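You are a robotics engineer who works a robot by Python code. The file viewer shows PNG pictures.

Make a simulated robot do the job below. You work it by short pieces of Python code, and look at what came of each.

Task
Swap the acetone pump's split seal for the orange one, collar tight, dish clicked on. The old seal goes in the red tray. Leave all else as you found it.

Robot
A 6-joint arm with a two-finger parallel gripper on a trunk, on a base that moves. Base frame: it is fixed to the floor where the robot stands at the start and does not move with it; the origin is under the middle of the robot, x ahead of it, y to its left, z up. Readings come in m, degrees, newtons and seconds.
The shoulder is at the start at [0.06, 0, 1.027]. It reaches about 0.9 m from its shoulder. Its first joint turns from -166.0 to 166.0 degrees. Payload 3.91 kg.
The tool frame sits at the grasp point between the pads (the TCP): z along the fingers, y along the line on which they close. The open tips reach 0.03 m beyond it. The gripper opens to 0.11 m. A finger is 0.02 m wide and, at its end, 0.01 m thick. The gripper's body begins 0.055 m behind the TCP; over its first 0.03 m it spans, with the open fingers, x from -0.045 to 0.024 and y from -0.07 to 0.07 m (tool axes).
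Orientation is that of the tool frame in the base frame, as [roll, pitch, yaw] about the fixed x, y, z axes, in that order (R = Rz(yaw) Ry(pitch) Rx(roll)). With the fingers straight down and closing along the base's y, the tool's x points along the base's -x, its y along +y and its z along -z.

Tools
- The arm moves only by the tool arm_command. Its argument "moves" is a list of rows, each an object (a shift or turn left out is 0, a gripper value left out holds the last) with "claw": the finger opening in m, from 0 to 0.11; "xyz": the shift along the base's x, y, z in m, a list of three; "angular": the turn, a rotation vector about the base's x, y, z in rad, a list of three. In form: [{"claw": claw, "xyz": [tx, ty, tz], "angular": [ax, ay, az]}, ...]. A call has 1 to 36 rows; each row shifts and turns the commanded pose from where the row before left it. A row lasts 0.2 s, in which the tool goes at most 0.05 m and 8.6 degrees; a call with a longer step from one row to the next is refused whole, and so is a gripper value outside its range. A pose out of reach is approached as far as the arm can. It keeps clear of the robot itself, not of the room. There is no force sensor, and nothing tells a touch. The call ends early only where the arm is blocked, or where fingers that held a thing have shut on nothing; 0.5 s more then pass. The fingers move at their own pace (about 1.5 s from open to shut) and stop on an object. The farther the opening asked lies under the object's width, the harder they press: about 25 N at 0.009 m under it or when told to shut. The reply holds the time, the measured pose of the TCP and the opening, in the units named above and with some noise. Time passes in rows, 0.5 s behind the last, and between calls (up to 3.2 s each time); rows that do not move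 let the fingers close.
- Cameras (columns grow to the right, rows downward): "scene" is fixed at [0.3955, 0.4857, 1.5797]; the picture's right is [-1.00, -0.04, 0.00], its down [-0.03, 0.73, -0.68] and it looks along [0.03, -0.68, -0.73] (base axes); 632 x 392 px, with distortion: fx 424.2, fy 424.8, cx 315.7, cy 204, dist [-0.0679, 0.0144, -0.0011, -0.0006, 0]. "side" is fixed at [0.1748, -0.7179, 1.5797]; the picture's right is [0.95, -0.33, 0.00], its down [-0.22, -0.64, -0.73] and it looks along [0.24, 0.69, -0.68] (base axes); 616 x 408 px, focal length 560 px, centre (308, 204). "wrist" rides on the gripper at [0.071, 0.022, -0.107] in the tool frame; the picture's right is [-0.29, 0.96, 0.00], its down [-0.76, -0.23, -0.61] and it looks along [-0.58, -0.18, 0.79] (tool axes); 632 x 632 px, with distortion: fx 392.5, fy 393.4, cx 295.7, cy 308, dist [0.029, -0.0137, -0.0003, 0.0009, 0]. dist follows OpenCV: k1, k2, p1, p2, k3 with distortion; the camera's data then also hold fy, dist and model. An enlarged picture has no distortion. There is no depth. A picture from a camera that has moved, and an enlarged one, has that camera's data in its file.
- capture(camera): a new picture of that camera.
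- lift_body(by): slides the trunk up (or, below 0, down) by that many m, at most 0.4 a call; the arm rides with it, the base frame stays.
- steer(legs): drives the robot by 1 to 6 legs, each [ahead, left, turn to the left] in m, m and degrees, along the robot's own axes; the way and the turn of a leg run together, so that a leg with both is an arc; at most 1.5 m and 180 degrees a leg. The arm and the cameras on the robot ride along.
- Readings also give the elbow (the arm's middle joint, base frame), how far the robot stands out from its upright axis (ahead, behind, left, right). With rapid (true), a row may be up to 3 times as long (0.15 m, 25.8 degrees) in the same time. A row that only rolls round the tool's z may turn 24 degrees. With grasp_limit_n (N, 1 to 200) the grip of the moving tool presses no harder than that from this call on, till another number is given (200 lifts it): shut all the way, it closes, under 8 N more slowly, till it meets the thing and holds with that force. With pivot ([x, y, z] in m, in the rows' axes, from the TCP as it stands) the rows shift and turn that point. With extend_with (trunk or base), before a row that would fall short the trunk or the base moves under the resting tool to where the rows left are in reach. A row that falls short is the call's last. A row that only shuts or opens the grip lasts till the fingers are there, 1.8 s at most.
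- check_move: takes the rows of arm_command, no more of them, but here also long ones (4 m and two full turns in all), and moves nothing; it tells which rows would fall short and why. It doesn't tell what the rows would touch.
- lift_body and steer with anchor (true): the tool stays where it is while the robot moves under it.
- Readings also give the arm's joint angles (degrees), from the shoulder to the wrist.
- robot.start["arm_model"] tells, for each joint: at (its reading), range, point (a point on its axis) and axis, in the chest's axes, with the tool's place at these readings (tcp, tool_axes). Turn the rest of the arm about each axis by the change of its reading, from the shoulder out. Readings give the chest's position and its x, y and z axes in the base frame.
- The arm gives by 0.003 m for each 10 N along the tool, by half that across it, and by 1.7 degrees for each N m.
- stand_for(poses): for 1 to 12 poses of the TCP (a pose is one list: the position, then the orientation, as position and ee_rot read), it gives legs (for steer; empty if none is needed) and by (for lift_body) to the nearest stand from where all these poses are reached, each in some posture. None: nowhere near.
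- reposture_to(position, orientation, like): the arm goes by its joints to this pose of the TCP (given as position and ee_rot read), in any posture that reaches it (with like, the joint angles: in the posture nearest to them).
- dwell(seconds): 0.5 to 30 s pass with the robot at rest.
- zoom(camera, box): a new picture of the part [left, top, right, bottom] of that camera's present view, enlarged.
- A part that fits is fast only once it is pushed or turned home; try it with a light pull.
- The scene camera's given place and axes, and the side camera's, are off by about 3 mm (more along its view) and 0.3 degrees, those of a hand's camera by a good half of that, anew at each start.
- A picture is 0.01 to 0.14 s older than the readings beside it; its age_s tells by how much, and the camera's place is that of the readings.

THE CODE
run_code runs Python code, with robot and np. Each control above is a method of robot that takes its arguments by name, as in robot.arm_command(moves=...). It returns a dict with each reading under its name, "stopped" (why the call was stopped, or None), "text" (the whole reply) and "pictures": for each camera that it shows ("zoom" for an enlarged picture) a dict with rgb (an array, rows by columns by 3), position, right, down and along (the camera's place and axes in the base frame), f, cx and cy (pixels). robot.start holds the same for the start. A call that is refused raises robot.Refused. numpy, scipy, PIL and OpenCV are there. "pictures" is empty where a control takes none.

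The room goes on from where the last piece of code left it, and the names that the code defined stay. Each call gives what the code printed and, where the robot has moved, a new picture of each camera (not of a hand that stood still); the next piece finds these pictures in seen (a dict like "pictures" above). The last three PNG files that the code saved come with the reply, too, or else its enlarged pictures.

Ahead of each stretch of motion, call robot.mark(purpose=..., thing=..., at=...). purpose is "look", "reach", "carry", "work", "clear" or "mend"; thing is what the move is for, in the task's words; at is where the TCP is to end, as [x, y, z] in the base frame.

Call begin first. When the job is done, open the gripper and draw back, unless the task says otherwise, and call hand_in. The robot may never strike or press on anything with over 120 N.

Request:
begin()

```text
The code runs in /workdir/runs/start0.
clock: 0.0
position: [0.1214, -0.4017, 1.1013]
ee_rot: [-180.0, -0.1, -179.9]
grip_width: 0.11
joint angles: [81.2, 17.1, 0.0, 80.9, -0.1, 82.0, -81.2]
elbow: [0.0711, -0.0749, 1.3831]
trunk travel left (down, up): [-0.467, 0.123]
robot x, y, heading: [-0.0015, -0.0043, -0.1]
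stands out: [0.296, 0.296, 0.296, 0.472]
chest position: [-0.0004, -0.0007, 1.0263]
chest axes: [[1.0, 0.0, 0.0002], [0.0, 1.0, 0.0003], [-0.0002, -0.0003, 1.0]]
at 0 s; pictures: scene, wrist, side
```

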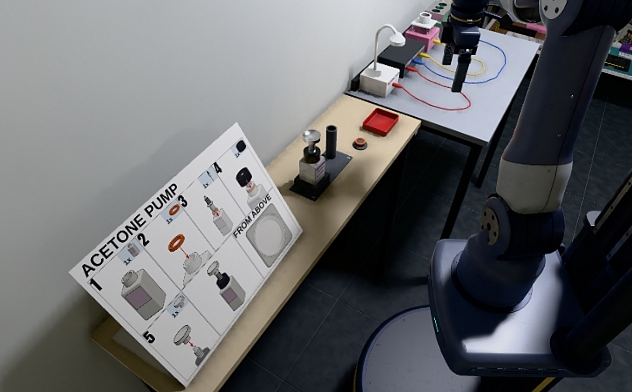

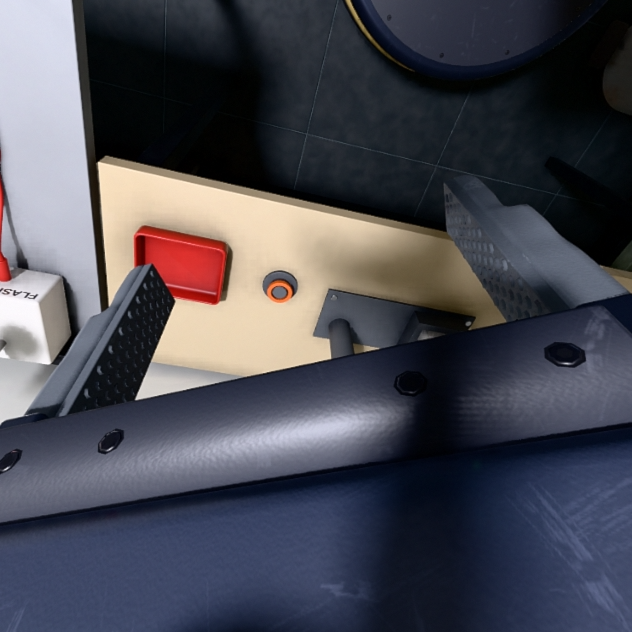

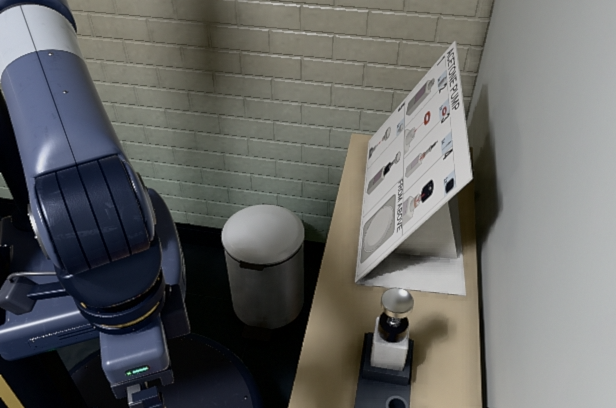

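```python
print(robot.start['text'])
print(robot.start['arm_model'])
from PIL import Image
import cv2
def save(p,name): Image.fromarray(p['rgb']).save(name)
def Z(cam,box,name):
    r=robot.zoom(camera=cam,box=box); p=r['pictures']['zoom']; save(p,name); return p
z1=Z('scene',[60,110,310,392],'a.png')
z2=Z('scene',[280,100,410,210],'b.png')
z3=Z('side',[330,270,470,408],'c.png')
print({k:v for k,v in z1.items() if k!='rgb'}, z1['rgb'].shape)
print({k:v for k,v in robot.start['pictures']['wrist'].items() if k!='rgb'})
```

```text
clock: 0.0
position: [0.1214, -0.4017, 1.1013]
ee_rot: [-180.0, -0.1, -179.9]
grip_width: 0.11
joint angles: [81.2, 17.1, 0.0, 80.9, -0.1, 82.0, -81.2]
elbow: [0.0711, -0.0749, 1.3831]
trunk travel left (down, up): [-0.467, 0.123]
robot x, y, heading: [-0.0015, -0.0043, -0.1]
stands out: [0.296, 0.296, 0.296, 0.472]
chest position: [-0.0004, -0.0007, 1.0263]
chest axes: [[1.0, 0.0, 0.0002], [0.0, 1.0, 0.0003], [-0.0002, -0.0003, 1.0]]
{'at': [81.25, 17.07, 0.0, 80.92, -0.07, 82.01, -81.24], 'range': [[-164.0, 164.0], [-84.0, 118.0], [0.0, 0.0], [2.0, 152.0], [-164.0, 164.0], [-115.0, 115.0], [-172.0, 172.0]], 'point': [[0.0601, 0.0003, -0.1655], [0.0602, 0.0004, 0.0002], [0.0651, -0.0313, 0.1046], [0.0721, -0.0768, 0.357], [0.0877, -0.1779, 0.3123], [0.1221, -0.4015, 0.2807], [0.122, -0.4016, 0.2107]], 'axis': [[-0.0002, -0.0003, -1.0], [0.9883, 0.1522, -0.0002], [0.0, 0.0, 0.0], [0.9883, 0.1522, -0.0002], [0.1507, -0.9788, -0.1387], [0.9883, 0.1524, -0.0014], [-0.0013, -0.0005, -1.0]], 'slides': [False, False, False, False, False, False, False], 'tcp': [0.1218, -0.4016, 0.0757], 'tool_axes': [[-1.0, -0.0001, 0.0013], [-0.0001, 1.0, -0.0005], [-0.0013, -0.0005, -1.0]]}
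{'position': array([0.3955, 0.4857, 1.5797]), 'right': array([-0.9992, -0.0392,  0.    ]), 'down': array([-0.0287,  0.7335, -0.6791]), 'along': array([ 0.0266, -0.6786, -0.734 ]), 'f': 567.4, 'cx': 462.9, 'cy': 128.5, 'age_s': 0.11} (389, 632, 3)
{'position': array([ 0.051 , -0.3816,  1.2102]), 'right': array([ 0.2902,  0.957 , -0.    ]), 'down': array([ 0.7609, -0.2306,  0.6066]), 'along': array([ 0.5805, -0.176 , -0.795 ]), 'f': 392.5, 'cx': 295.7, 'cy': 308.0, 'fy': 393.4, 'dist': array([ 0.029 , -0.0137, -0.0003,  0.0009,  0.    ]), 'model': 'radial', 'age_s': 0.13}
at 0 s; pictures: a.png, b.png, c.png
```

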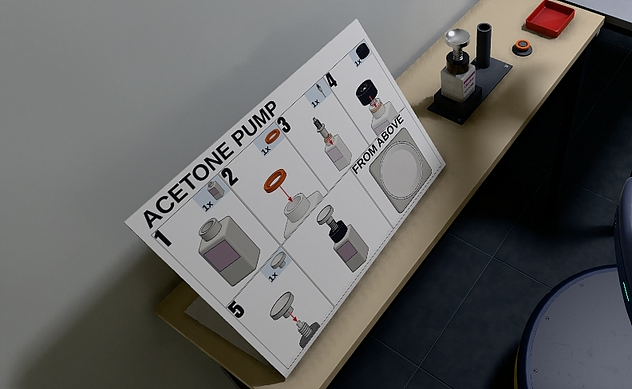

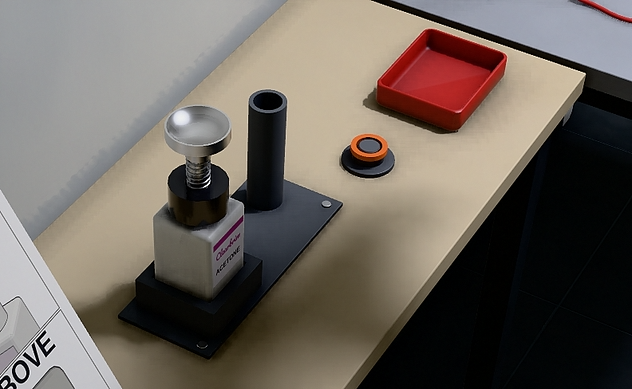

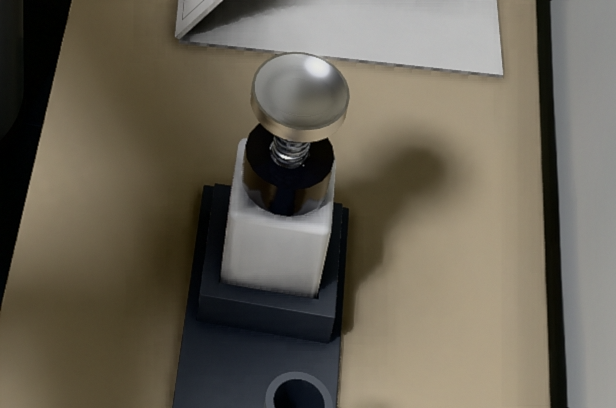

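```python
z1=Z('scene',[135,185,230,290],'a.png')
z2=Z('scene',[185,130,285,245],'b.png')
z3=Z('scene',[150,250,260,385],'c.png')
```

```text
at 0 s; pictures: a.png, b.png, c.png
```

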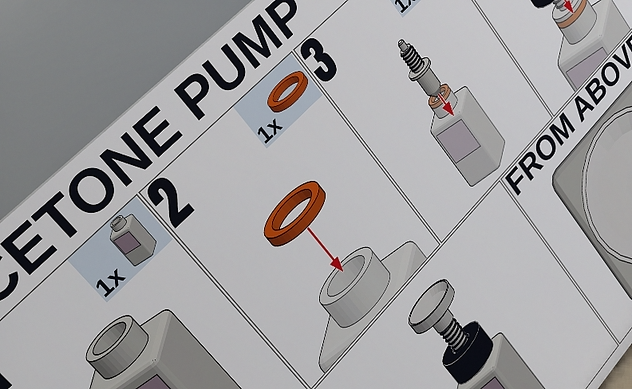

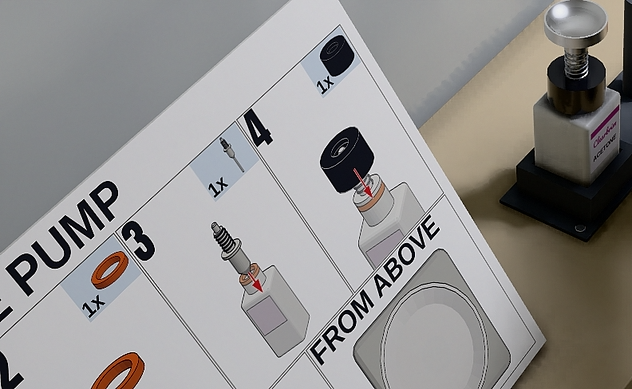

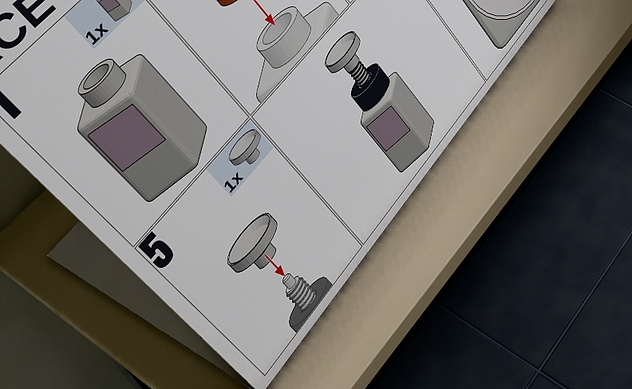

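```python
def Zs(cam,box,name,s=2):
    r=robot.zoom(camera=cam,box=box); p=r['pictures']['zoom']
    im=cv2.resize(p['rgb'],None,fx=s,fy=s,interpolation=cv2.INTER_CUBIC); Image.fromarray(im).save(name); return p
z1=Zs('scene',[185,165,245,225],'a.png')
z2=Zs('scene',[215,135,275,205],'b.png')
z3=Zs('scene',[280,120,385,185],'c.png')
```

```text
at 0 s; pictures: a.png, b.png, c.png
```

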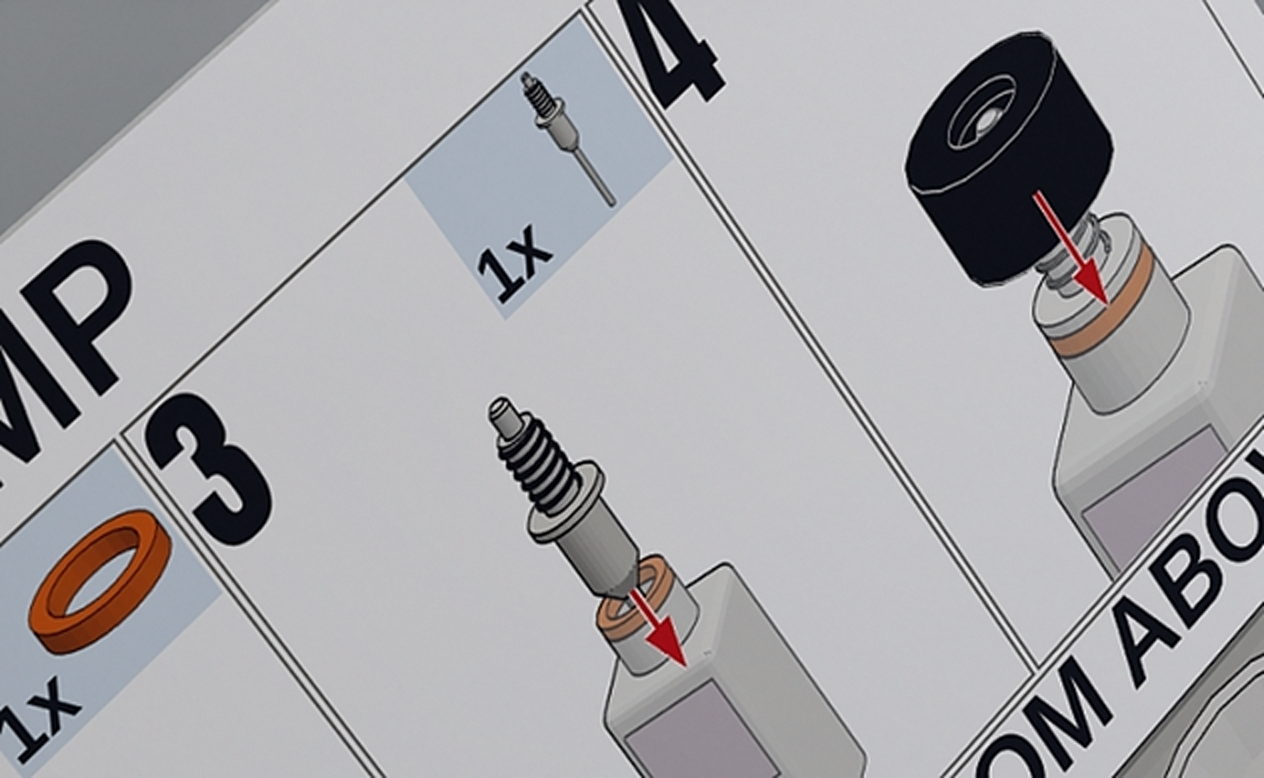

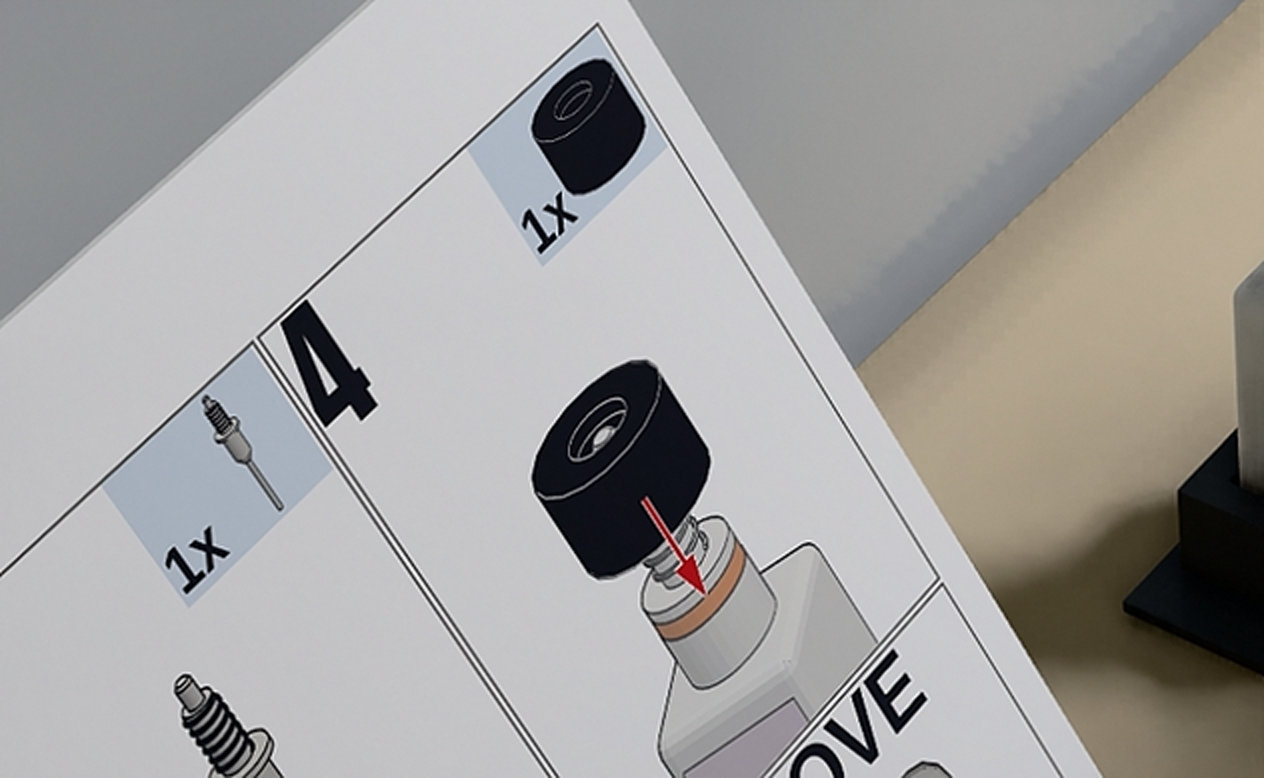

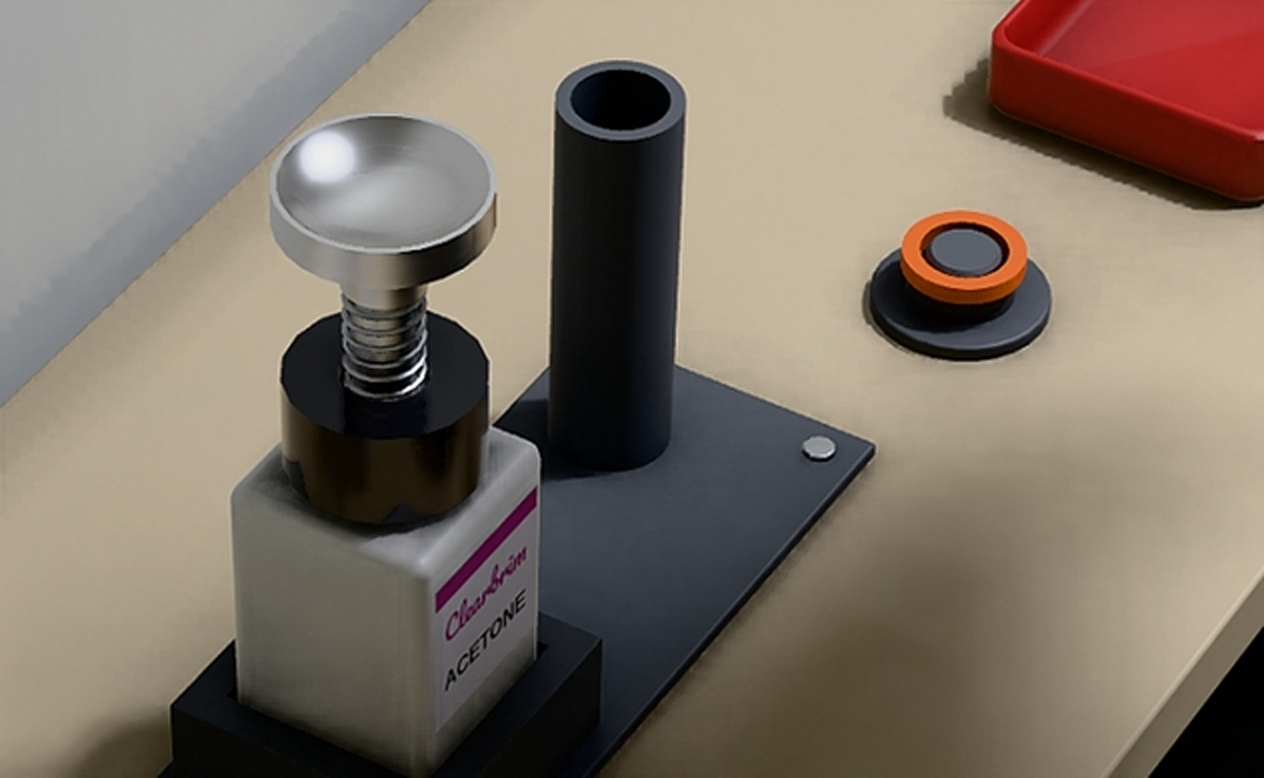

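```python
from scipy.spatial.transform import Rotation as Rot
from scipy.optimize import least_squares
def ray(p,u,v):
    fx=p['f']; fy=p.get('fy',fx)
    if 'dist' in p and p['dist'] is not None:
        K=np.array([[fx,0,p['cx']],[0,fy,p['cy']],[0,0,1]])
        x,y=cv2.undistortPoints(np.array([[[u,v]]],float),K,np.array(p['dist'],float))[0,0]
    else: x,y=(u-p['cx'])/fx,(v-p['cy'])/fy
    d=x*np.array(p['right'])+y*np.array(p['down'])+np.array(p['along'])
    return np.array(p['position']),d/np.linalg.norm(d)
def proj(p,X):
    X=np.atleast_2d(X)-np.array(p['position'])
    z=X@np.array(p['along']); x=X@np.array(p['right'])/z; y=X@np.array(p['down'])/z
    if 'dist' in p and p['dist'] is not None:
        k1,k2,p1,p2,k3=p['dist']; r2=x*x+y*y; s=1+k1*r2+k2*r2**2+k3*r2**3
        x,y=x*s+2*p1*x*y+p2*(r2+2*x*x), y*s+p1*(r2+2*y*y)+2*p2*x*y
    return np.c_[x*p['f']+p['cx'], y*p.get('fy',p['f'])+p['cy']]
def tri(*obs):
    A=np.zeros((3,3));b=np.zeros(3);rs=[ray(*o) for o in obs]
    for o,d in rs:
        M=np.eye(3)-np.outer(d,d);A+=M;b+=M@o
    X=np.linalg.solve(A,b)
    return X.round(4),[round(float(np.linalg.norm(np.cross(X-o,d))),4) for o,d in rs]
def onz(p,u,v,z):
    o,d=ray(p,u,v); return (o+d*(z-o[2])/d[2]).round(4)
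S0=z3
D0=Zs('side',[345,280,450,350],'a.png')
D1=Zs('side',[340,338,445,408],'b.png')
W0=Zs('wrist',[250,240,490,400],'c.png')
for p in (S0,D0,D1,W0): print({k:v for k,v in p.items() if k!='rgb'}, p['rgb'].shape)
```

```text
{'position': array([0.3955, 0.4857, 1.5797]), 'right': array([-0.9992, -0.0392,  0.    ]), 'down': array([-0.0287,  0.7335, -0.6791]), 'along': array([ 0.0266, -0.6786, -0.734 ]), 'f': 2533.2, 'cx': 214.9, 'cy': 502.6, 'age_s': 0.11} (389, 632, 3)
{'position': array([ 0.1748, -0.7179,  1.5797]), 'right': array([ 0.9451, -0.3268,  0.    ]), 'down': array([-0.2219, -0.6416, -0.7342]), 'along': array([ 0.24  ,  0.6939, -0.6789]), 'f': 3266.8, 'cx': -213.7, 'cy': -443.0, 'age_s': 0.138} (408, 616, 3)
{'position': array([ 0.1748, -0.7179,  1.5797]), 'right': array([ 0.9451, -0.3268,  0.    ]), 'down': array([-0.2219, -0.6416, -0.7342]), 'along': array([ 0.24  ,  0.6939, -0.6789]), 'f': 3266.8, 'cx': -184.5, 'cy': -781.0, 'age_s': 0.138} (408, 616, 3)
{'position': array([ 0.051 , -0.3816,  1.2102]), 'right': array([ 0.2902,  0.957 , -0.    ]), 'down': array([ 0.7609, -0.2306,  0.6066]), 'along': array([ 0.5805, -0.176 , -0.795 ]), 'f': 1040.0, 'cx': 121.0, 'cy': 284.3, 'age_s': 0.13} (632, 632, 3)
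at 0 s; pictures: a.png, b.png, c.png
```

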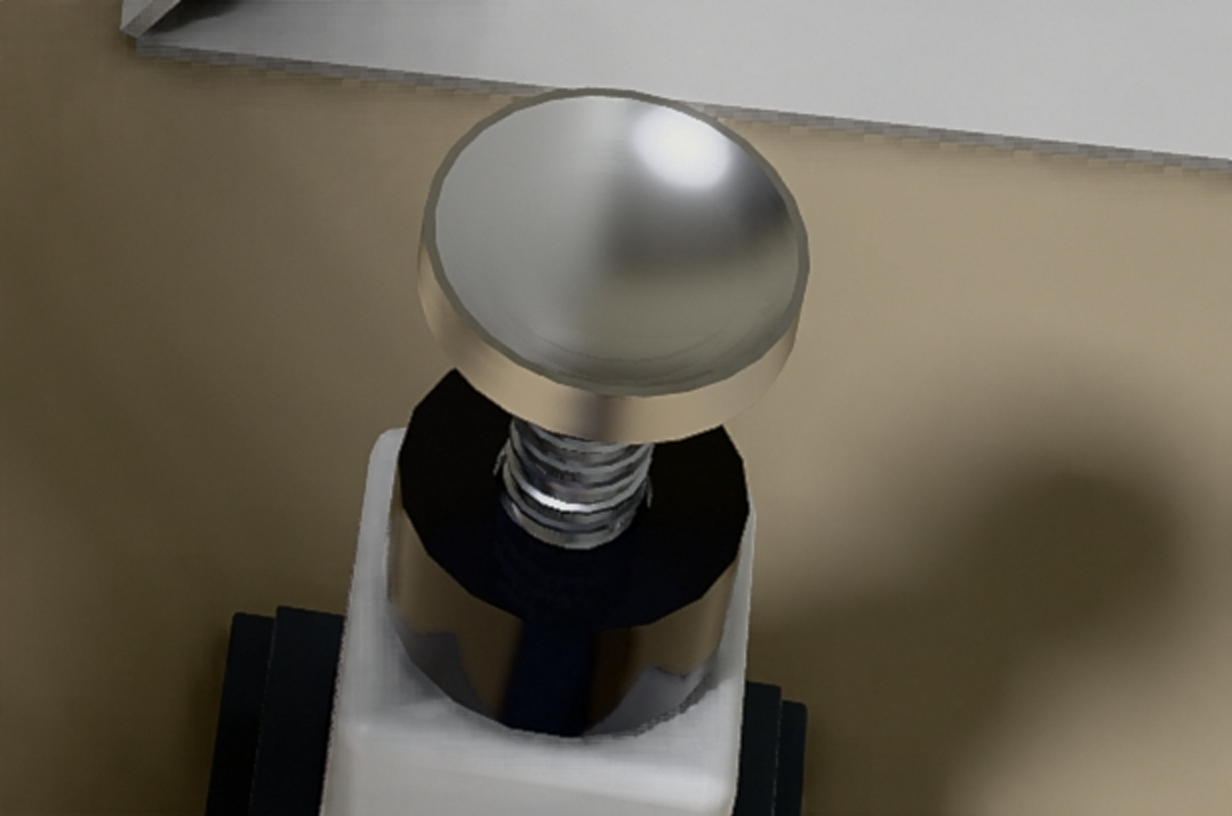

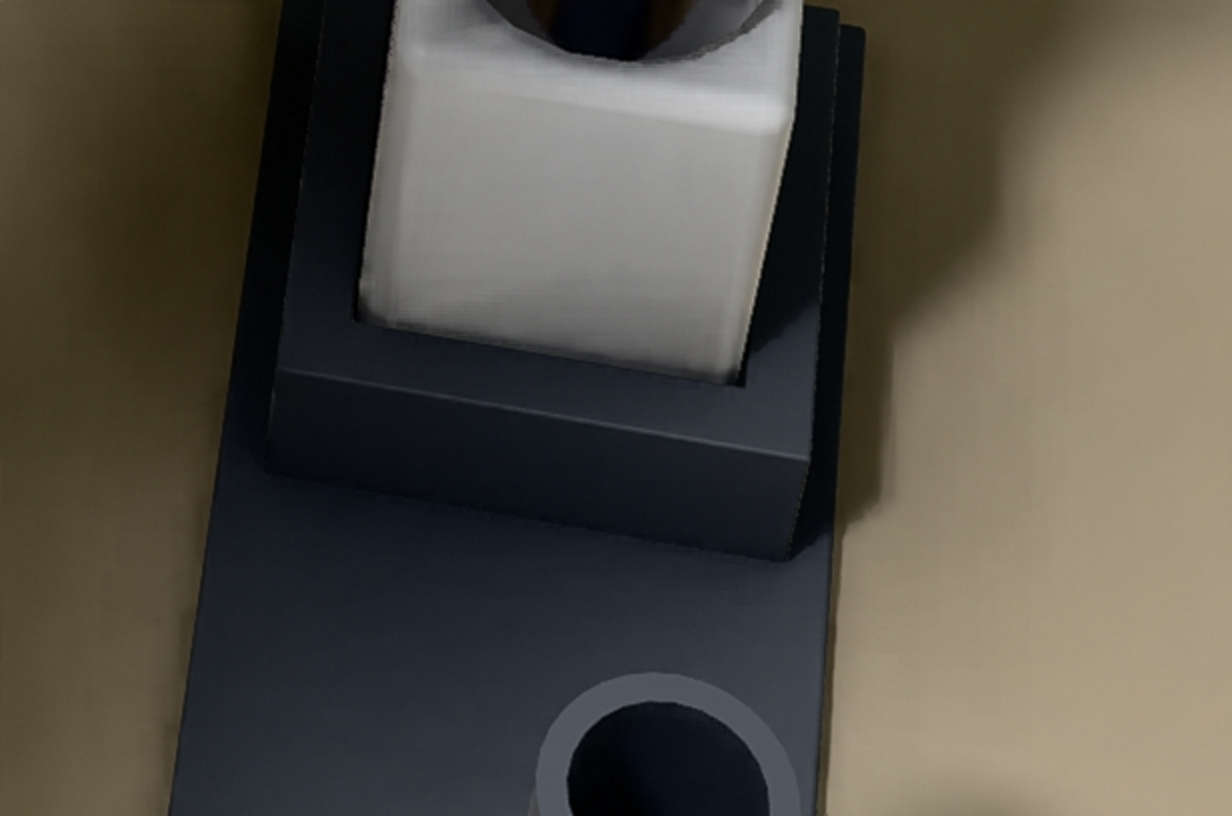

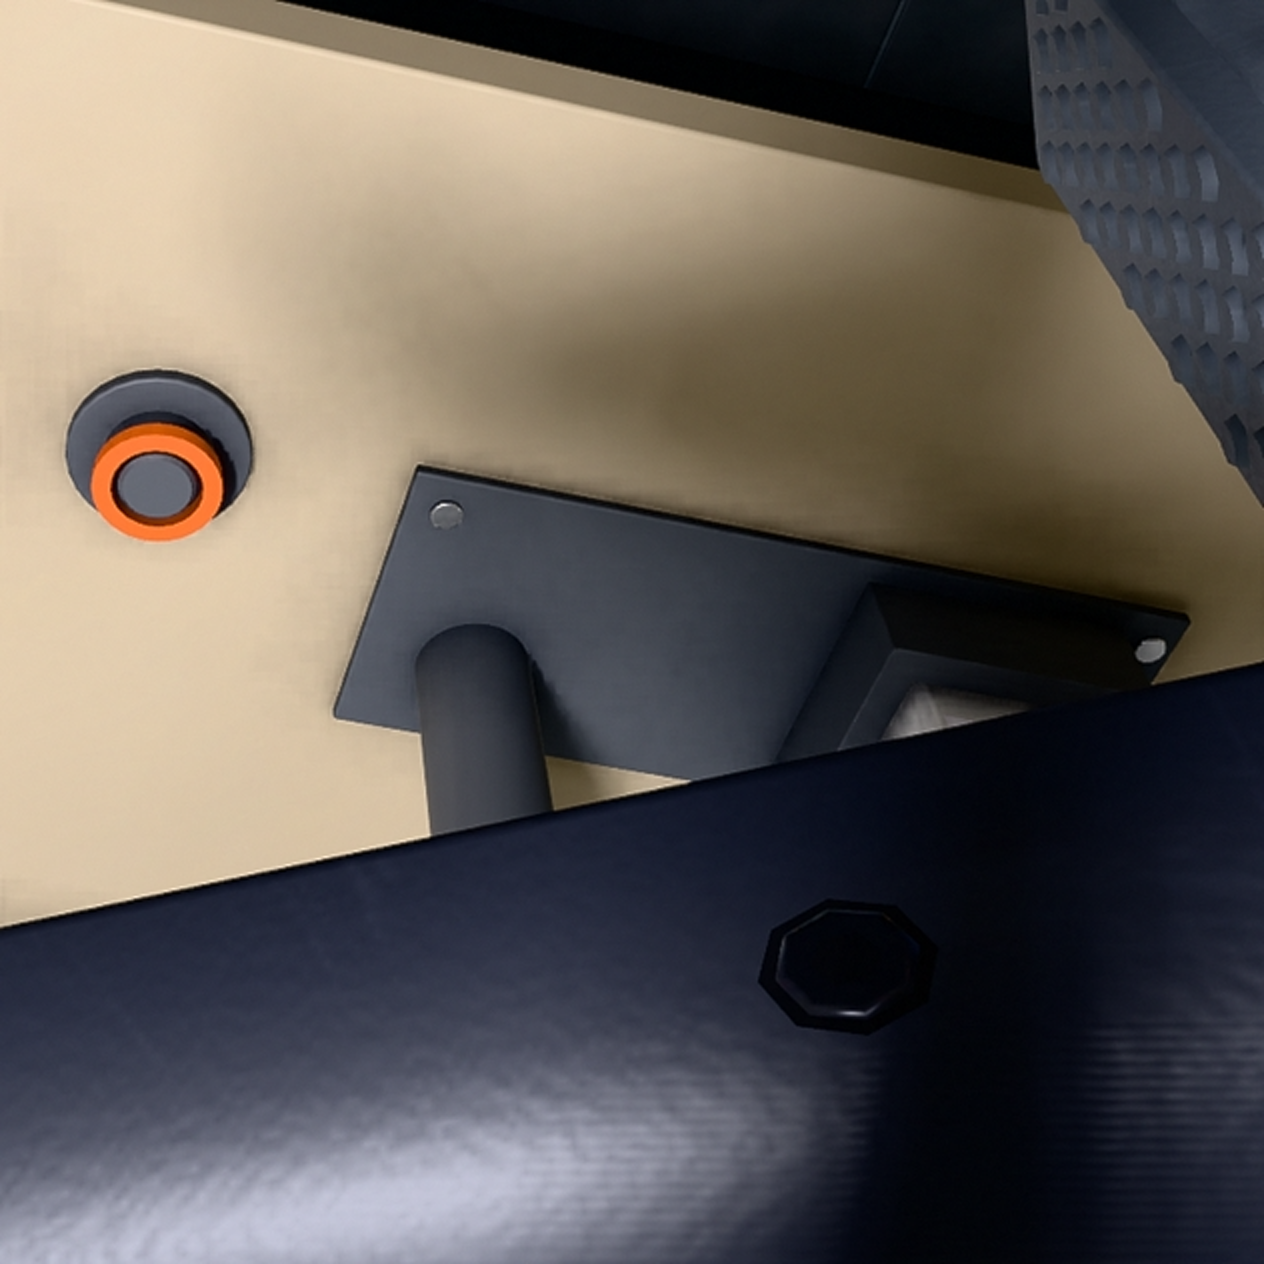

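```python
def h(p,u,v,s=2): return (p,(u+.5)/s-.5,(v+.5)/s-.5)
print('dish top',tri(h(S0,383,183),h(D0,615,241)))
print('collar top',tri(h(S0,385,370),h(D0,574,487)))
print('tube top',tri(h(S0,620,99),h(D1,668,791)))
print('seal top',tri(h(S0,965,249),h(W0,156,487)))
print('screw',tri(h(S0,819,446),h(W0,446,516)))
print('plate corner',tri(h(S0,875,445),h(W0,418,469)))
print('socket corner',tri(h(S0,601,638),h(W0,893,651),h(D1,279,366)))
print('socket corner',tri(h(S0,601,638),h(D1,279,366)),tri(h(S0,601,638),h(W0,893,651)),tri(h(W0,893,651),h(D1,279,366)))
S1=Zs('scene',[275,155,380,220],'a.png')
S2=Zs('scene',[330,85,435,150],'b.png')
W1=Zs('wrist',[80,140,320,380],'c.png')
```

```text
dish top (array([ 0.4406, -0.3093,  0.96  ]), [0.005, 0.005])
collar top (array([ 0.4406, -0.3098,  0.9118]), [0.005, 0.005])
tube top (array([ 0.3939, -0.4203,  0.8976]), [0.0049, 0.0049])
seal top (array([ 0.3076, -0.4791,  0.8134]), [0.0041, 0.0041])
screw (array([ 0.3428, -0.4178,  0.803 ]), [0.0041, 0.0041])
plate corner (array([ 0.3295, -0.4213,  0.8005]), [0.0039, 0.0039])
socket corner (array([ 0.3954, -0.3229,  0.8289]), [0.0062, 0.003, 0.0041])
socket corner (array([ 0.3948, -0.3211,  0.828 ]), [0.005, 0.005]) (array([ 0.3929, -0.3232,  0.8286]), [0.0043, 0.0043]) (array([ 0.3985, -0.324 ,  0.8297]), [0.0016, 0.0016])
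at 0 s; pictures: a.png, b.png, c.png
```

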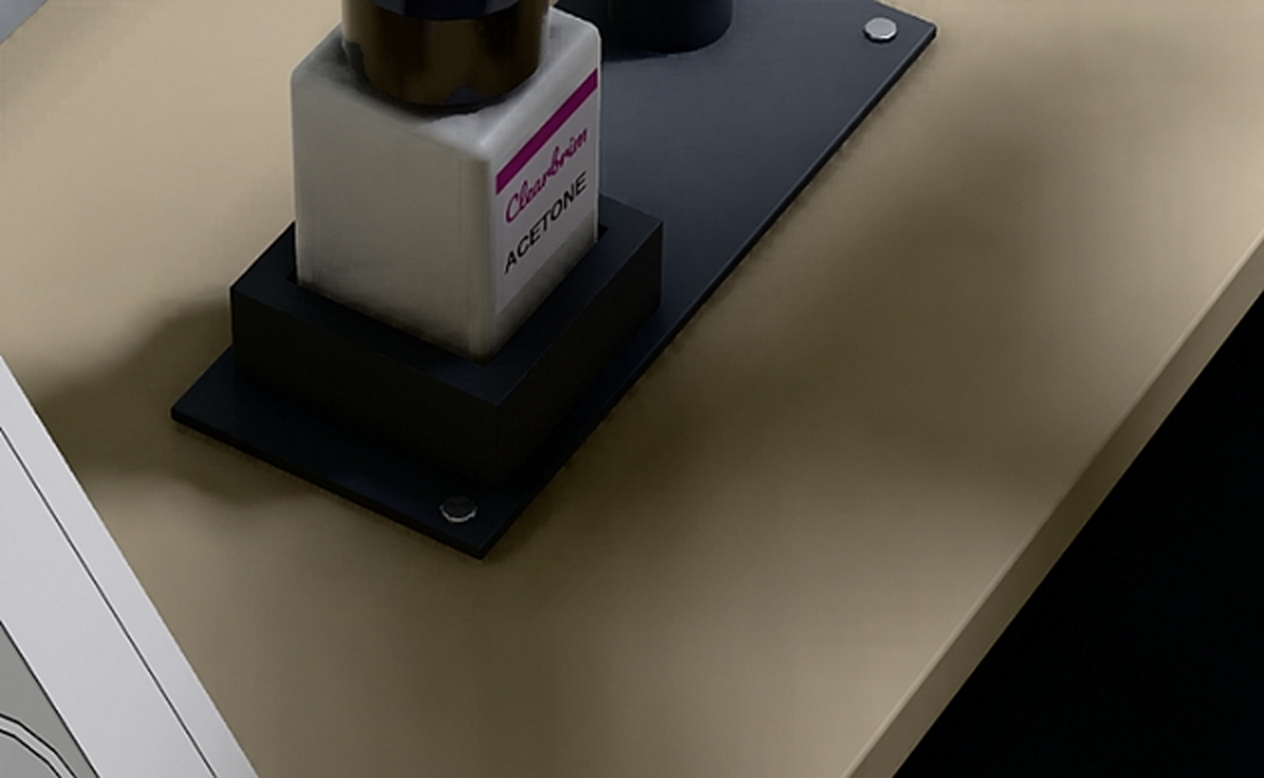

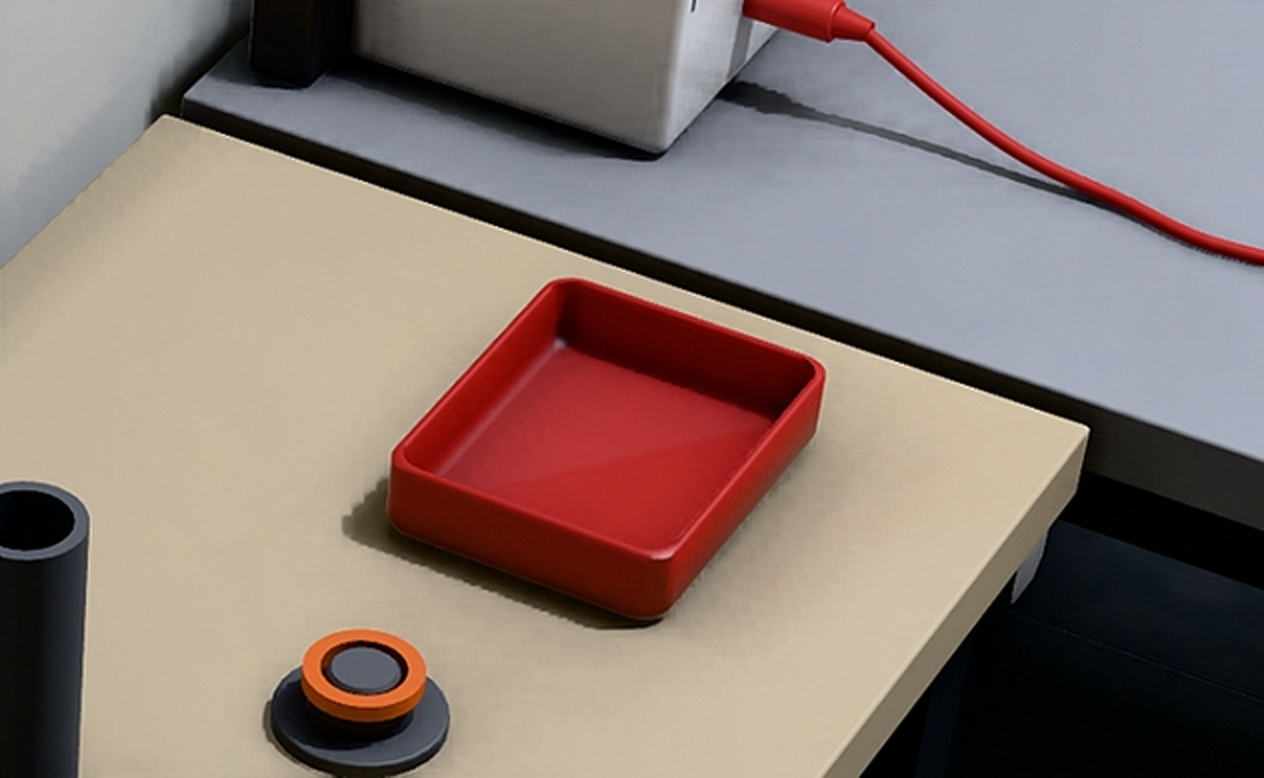

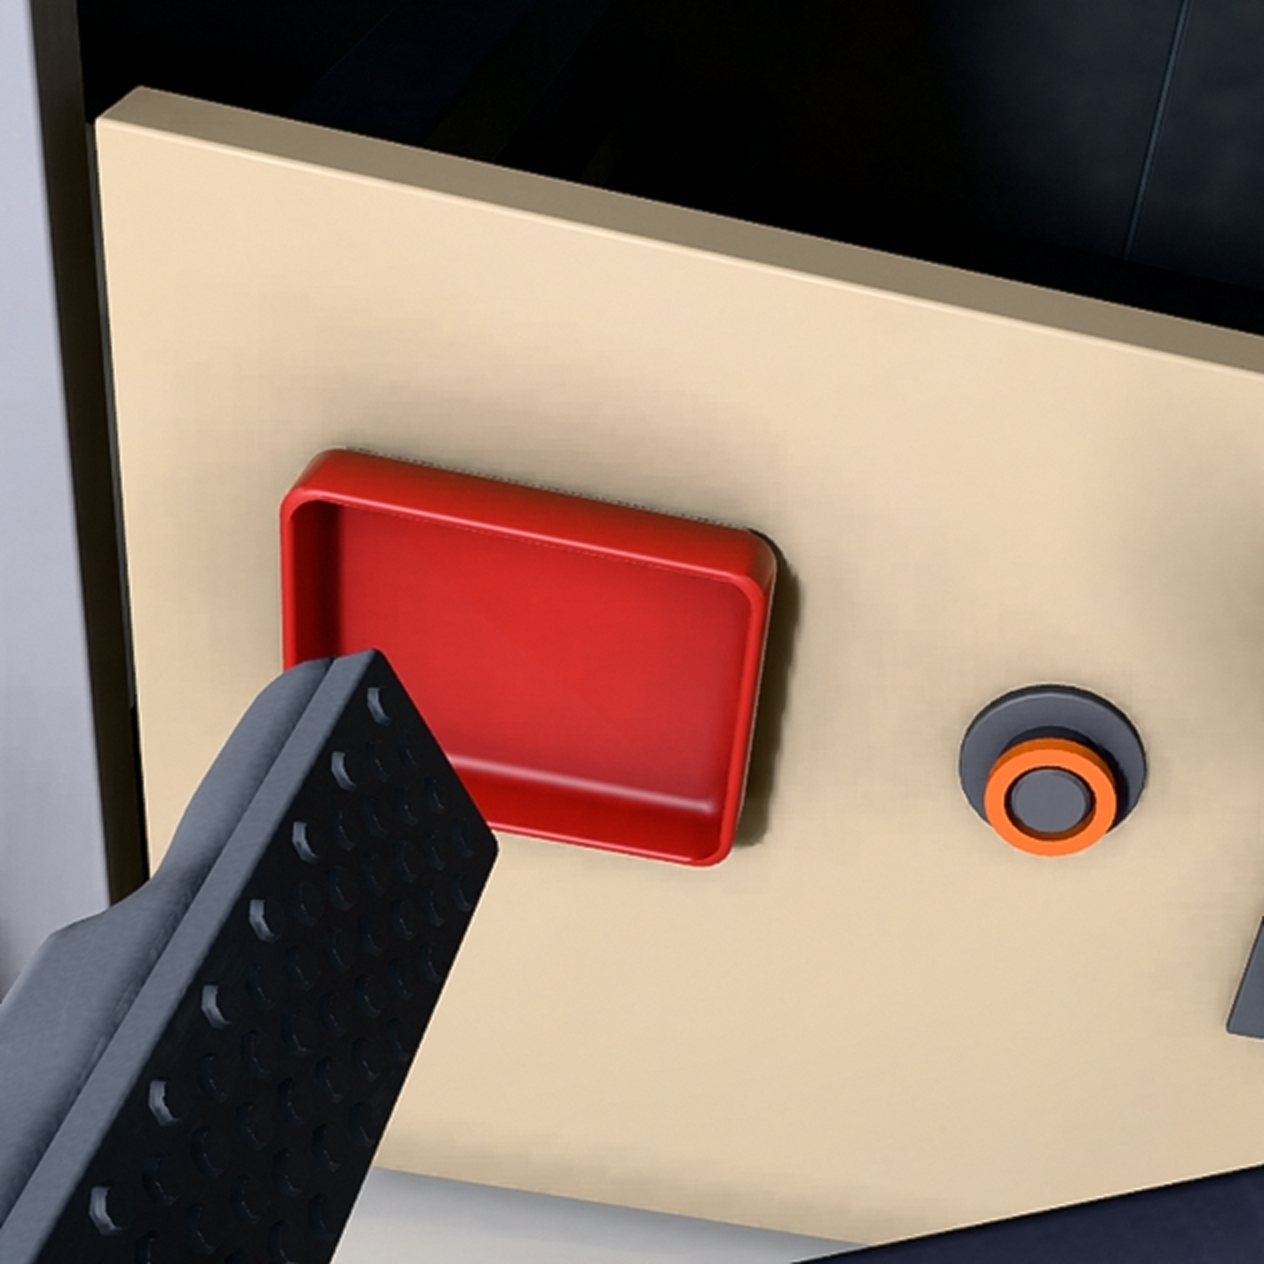

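```python
print('table corner',tri(h(S2,1088,428),h(W1,97,121)))
print('tray rim c1',tri(h(S2,668,556),h(W1,762,584)), tri(h(S2,822,366),h(W1,289,494)), tri(h(S2,393,458),h(W1,722,861)))
zt=0.797
sc=robot.start['pictures']['scene']; sd=robot.start['pictures']['side']
print('back corner',onz(*h(S2,164,115),zt),'front',onz(*h(S2,1088,428),zt), onz(*h(S1,850,775),zt))
for uv in [(172,411),(482,551),(936,27)]: print('plate',onz(*h(S1,*uv),0.8005))
print('poster foot',onz(sd,355,283,zt),onz(sd,465,294,zt), 'poster top',tri((sc,237,122),(sd,472,178)))
print('table back',onz(sd,481,400,zt),onz(sd,474,220,zt))
def size(p,px,X): return px/2/p['f']*((np.array(X)-p['position'])@p['along'])
print('dish d',size(S0,226,[.44,-.31,.96]),size(D0,385,[.44,-.31,.96]))
print('collar d',size(S0,208,[.44,-.31,.912]),size(D0,350,[.44,-.31,.912]))
print('spring d',size(S0,86,[.44,-.31,.925]),size(D0,145,[.44,-.31,.925]))
print('tube d',size(S0,131,[.394,-.42,.8976]),size(S0,101,[.394,-.42,.8976]))
print('seal d',size(S0,126,[.3076,-.479,.8134]),size(S0,86,[.3076,-.479,.8134]),size(S0,75,[.3076,-.479,.8134]),size(S0,181,[.3076,-.479,.8]))
def zat(p,u,v,xy):
    o,d=ray(p,u,v); t=((np.array(xy)-o[:2])@d[:2])/(d[:2]@d[:2]); return (o+t*d).round(4)
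print('dish rim bottom',zat(*h(S0,383,252),[.44,-.3093+.022]),zat(*h(S0,383,289),[.44,-.3093+.022]))
print('collar bottom',zat(*h(S0,385,437),[.44,-.3098+.021]),zat(*h(S0,385,525),[.44,-.3098+.021]))
print('seal',zat(*h(S0,965,289),[.3076,-.4791+.015]),zat(*h(S0,965,304),[.3076,-.4791+.015]))
```

```text
table corner (array([ 0.112 , -0.6132,  0.7913]), [0.004, 0.004])
tray rim c1 (array([ 0.2324, -0.5181,  0.8194]), [0.0042, 0.0042]) (array([ 0.1859, -0.6048,  0.8158]), [0.0044, 0.0044]) (array([ 0.2981, -0.5561,  0.8191]), [0.0038, 0.0038])
back corner [ 0.3517 -0.7384  0.797 ] front [ 0.1116 -0.6012  0.797 ] [ 0.3489 -0.189   0.797 ]
plate [ 0.4945 -0.2839  0.8005]
plate [ 0.4259 -0.2451  0.8005]
plate [ 0.3271 -0.4164  0.8005]
poster foot [ 0.4629 -0.1416  0.797 ] [ 0.6356 -0.2274  0.797 ] poster top (array([ 0.589 , -0.217 ,  1.0632]), [0.0062, 0.0062])
table back [ 0.5547 -0.4095  0.797 ] [ 0.7492 -0.0706  0.797 ]
dish d 0.04442942671719565 0.04522018395677727
collar d 0.04233724225485552 0.0428549297477654
spring d 0.017342849897363025 0.01755831667074813
tube d 0.028836070408968895 0.02223239016264014
seal d 0.030211038702036952 0.020620232764882365 0.017982761132164852 0.0437497792278541
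dish rim bottom [ 0.435  -0.2876  0.9581] [ 0.435  -0.2876  0.9489]
collar bottom [ 0.435  -0.2891  0.9097] [ 0.4351 -0.289   0.886 ]
seal [ 0.3052 -0.4639  0.8095] [ 0.3048 -0.4638  0.805 ]
at 0 s; pictures: none, as the robot has not moved
```

```python
G0=Zs('scene',[410,35,515,100],'a.png')
G1=Zs('wrist',[90,230,210,350],'b.png')
G2=Zs('wrist',[410,150,530,270],'c.png')
```

```text
at 0 s; pictures: a.png, b.png, c.png
```

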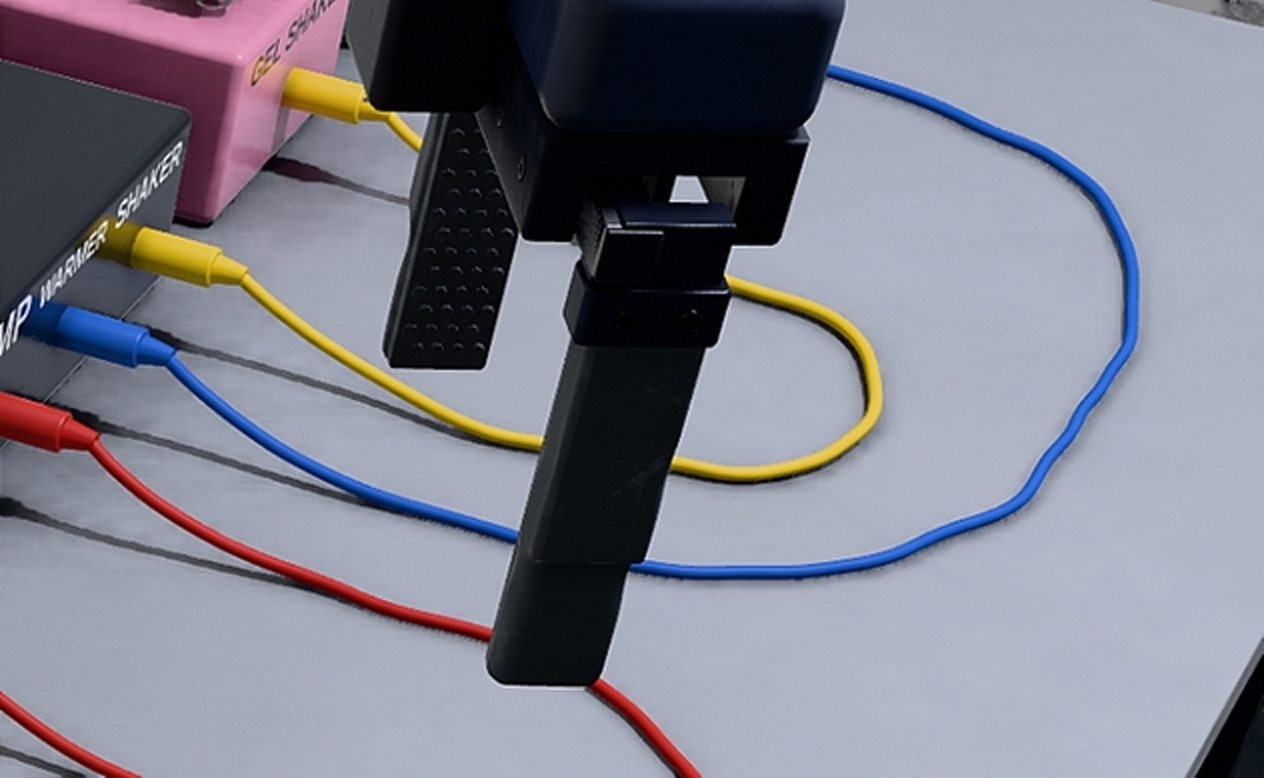

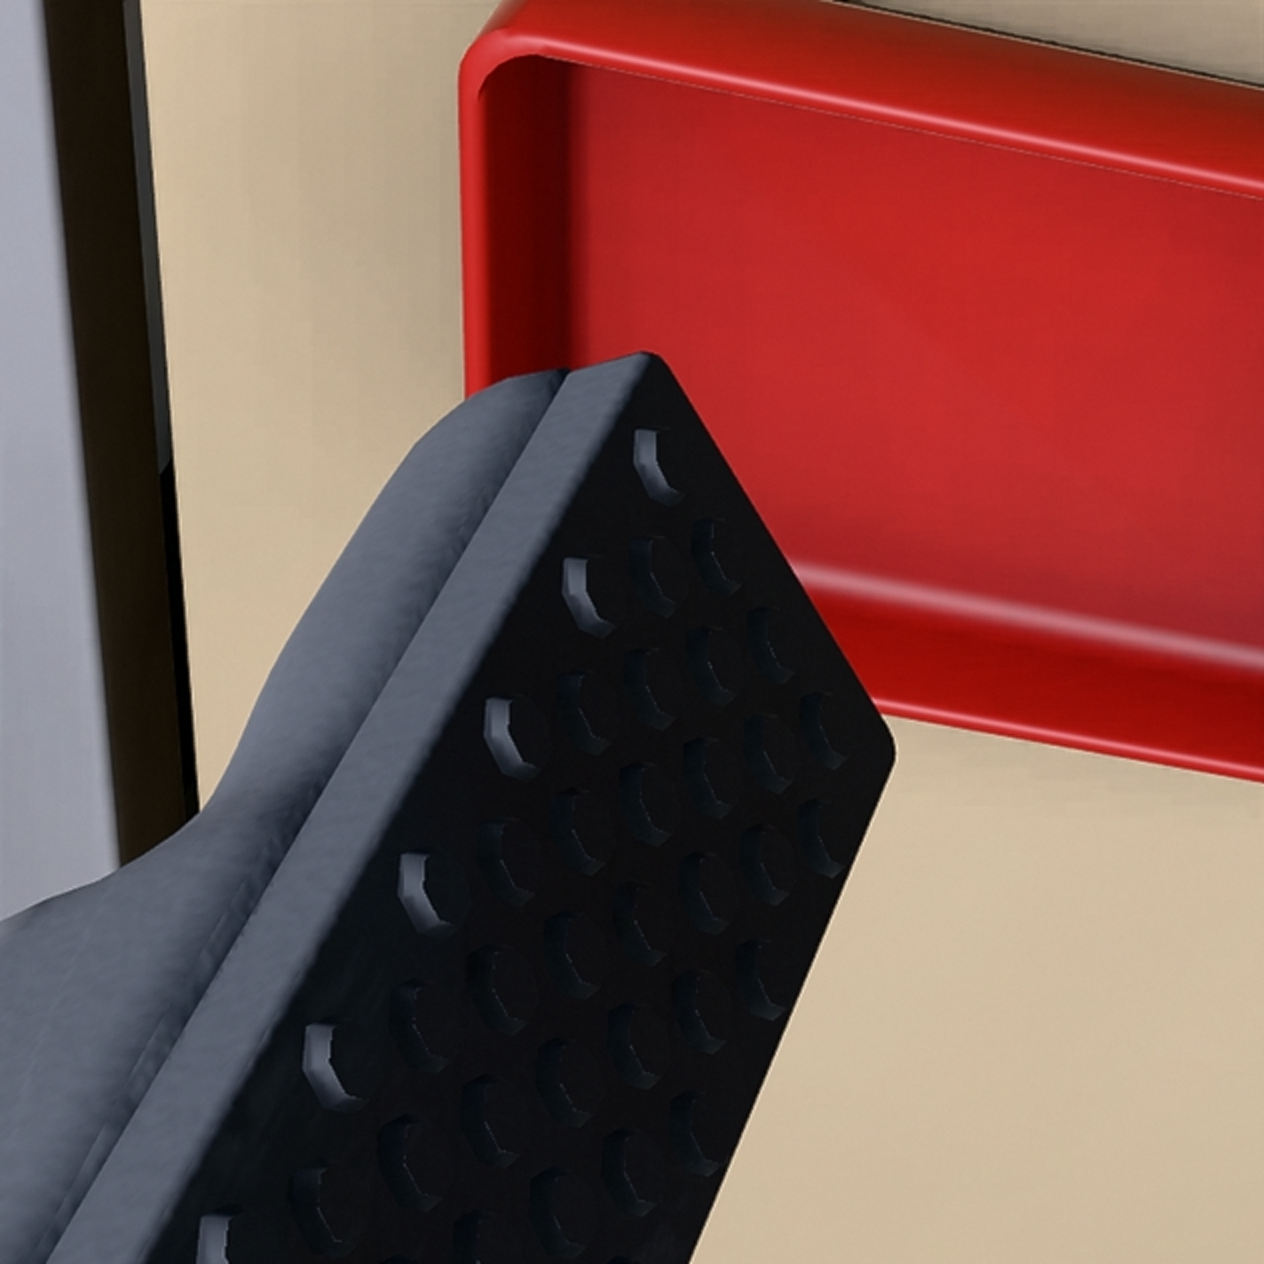

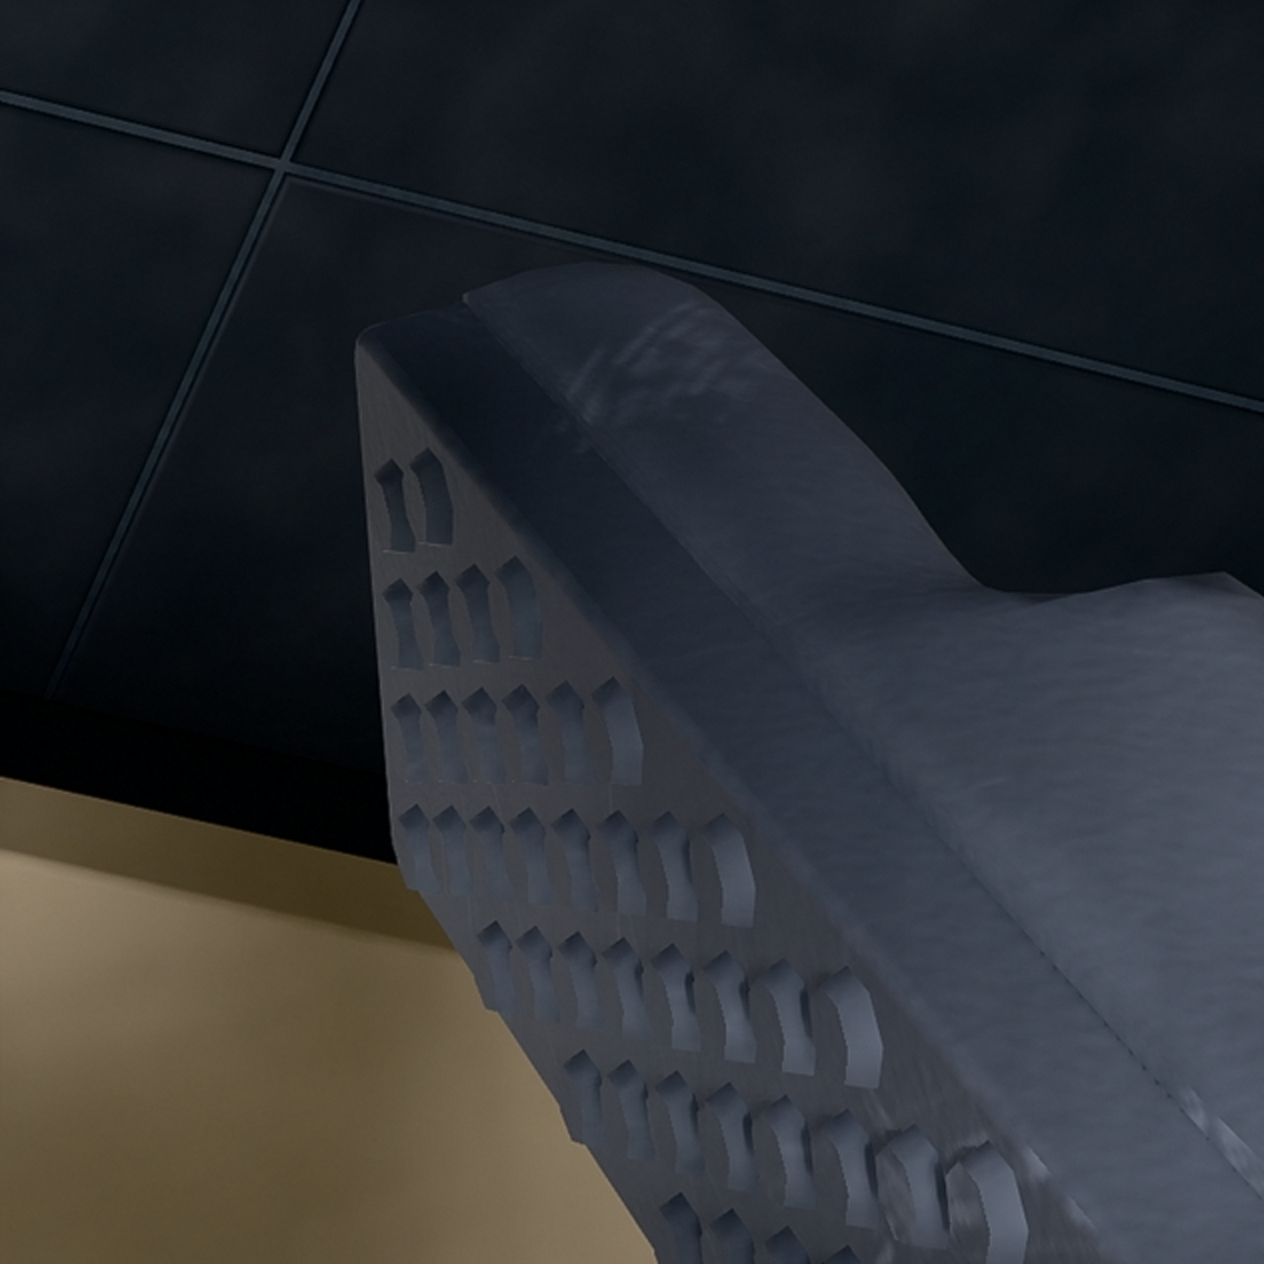

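```python
def RR(r): return Rot.from_euler('xyz',r['ee_rot'],degrees=True).as_matrix()
r=robot.capture(camera='wrist'); print(r.keys()); print(r['text'])
for i in range(4):
    r=robot.capture(camera='wrist'); p=r['pictures']['wrist']; print(r.get('position'),r.get('ee_rot'),p['position'],p['along'],p['right'])
P0=np.array(robot.start['position']);R0=RR(robot.start)
print('cam in tool',R0.T@(p['position']-P0))
for o,yy in [(h(G1,655,347),-.0555),(h(G1,902,745),-.0555),(h(G2,353,332),.0555),(h(G2,394,850),.0555)]:
    c,d=ray(*o); c=R0.T@(c-P0); d=R0.T@d
    print((c+d*(0.03-c[2])/d[2]).round(4), (c+d*(yy-c[1])/d[1]).round(4))
print(proj(G0,[P0+R0@np.array([x,-.055,.03]) for x in (-.01,.01)])*2+.5)
```

```text
dict_keys(['stopped', 'text', 'taken', 'pictures'])
taken
None None [ 0.051  -0.3816  1.2102] [ 0.5805 -0.176  -0.795 ] [ 0.2902  0.957  -0.    ]
None None [ 0.051  -0.3816  1.2102] [ 0.5805 -0.176  -0.795 ] [ 0.2902  0.957  -0.    ]
None None [ 0.051  -0.3816  1.2102] [ 0.5805 -0.176  -0.795 ] [ 0.2902  0.957  -0.    ]
None None [ 0.051  -0.3816  1.2102] [ 0.5805 -0.176  -0.795 ] [ 0.2902  0.957  -0.    ]
cam in tool [ 0.07055477  0.02022284 -0.10877702]
[ 0.0081 -0.0599  0.03  ] [ 0.0116 -0.0555  0.0223]
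[-0.0119 -0.0598  0.03  ] [-0.0075 -0.0555  0.0226]
[0.0076 0.0559 0.03  ] [0.0082 0.0555 0.0286]
[-0.0124  0.0559  0.03  ] [-0.0115  0.0555  0.0286]
[[372.14074094 343.29039553]
 [469.13373843 344.95160877]]
at 0 s; pictures: none, as the robot has not moved
```

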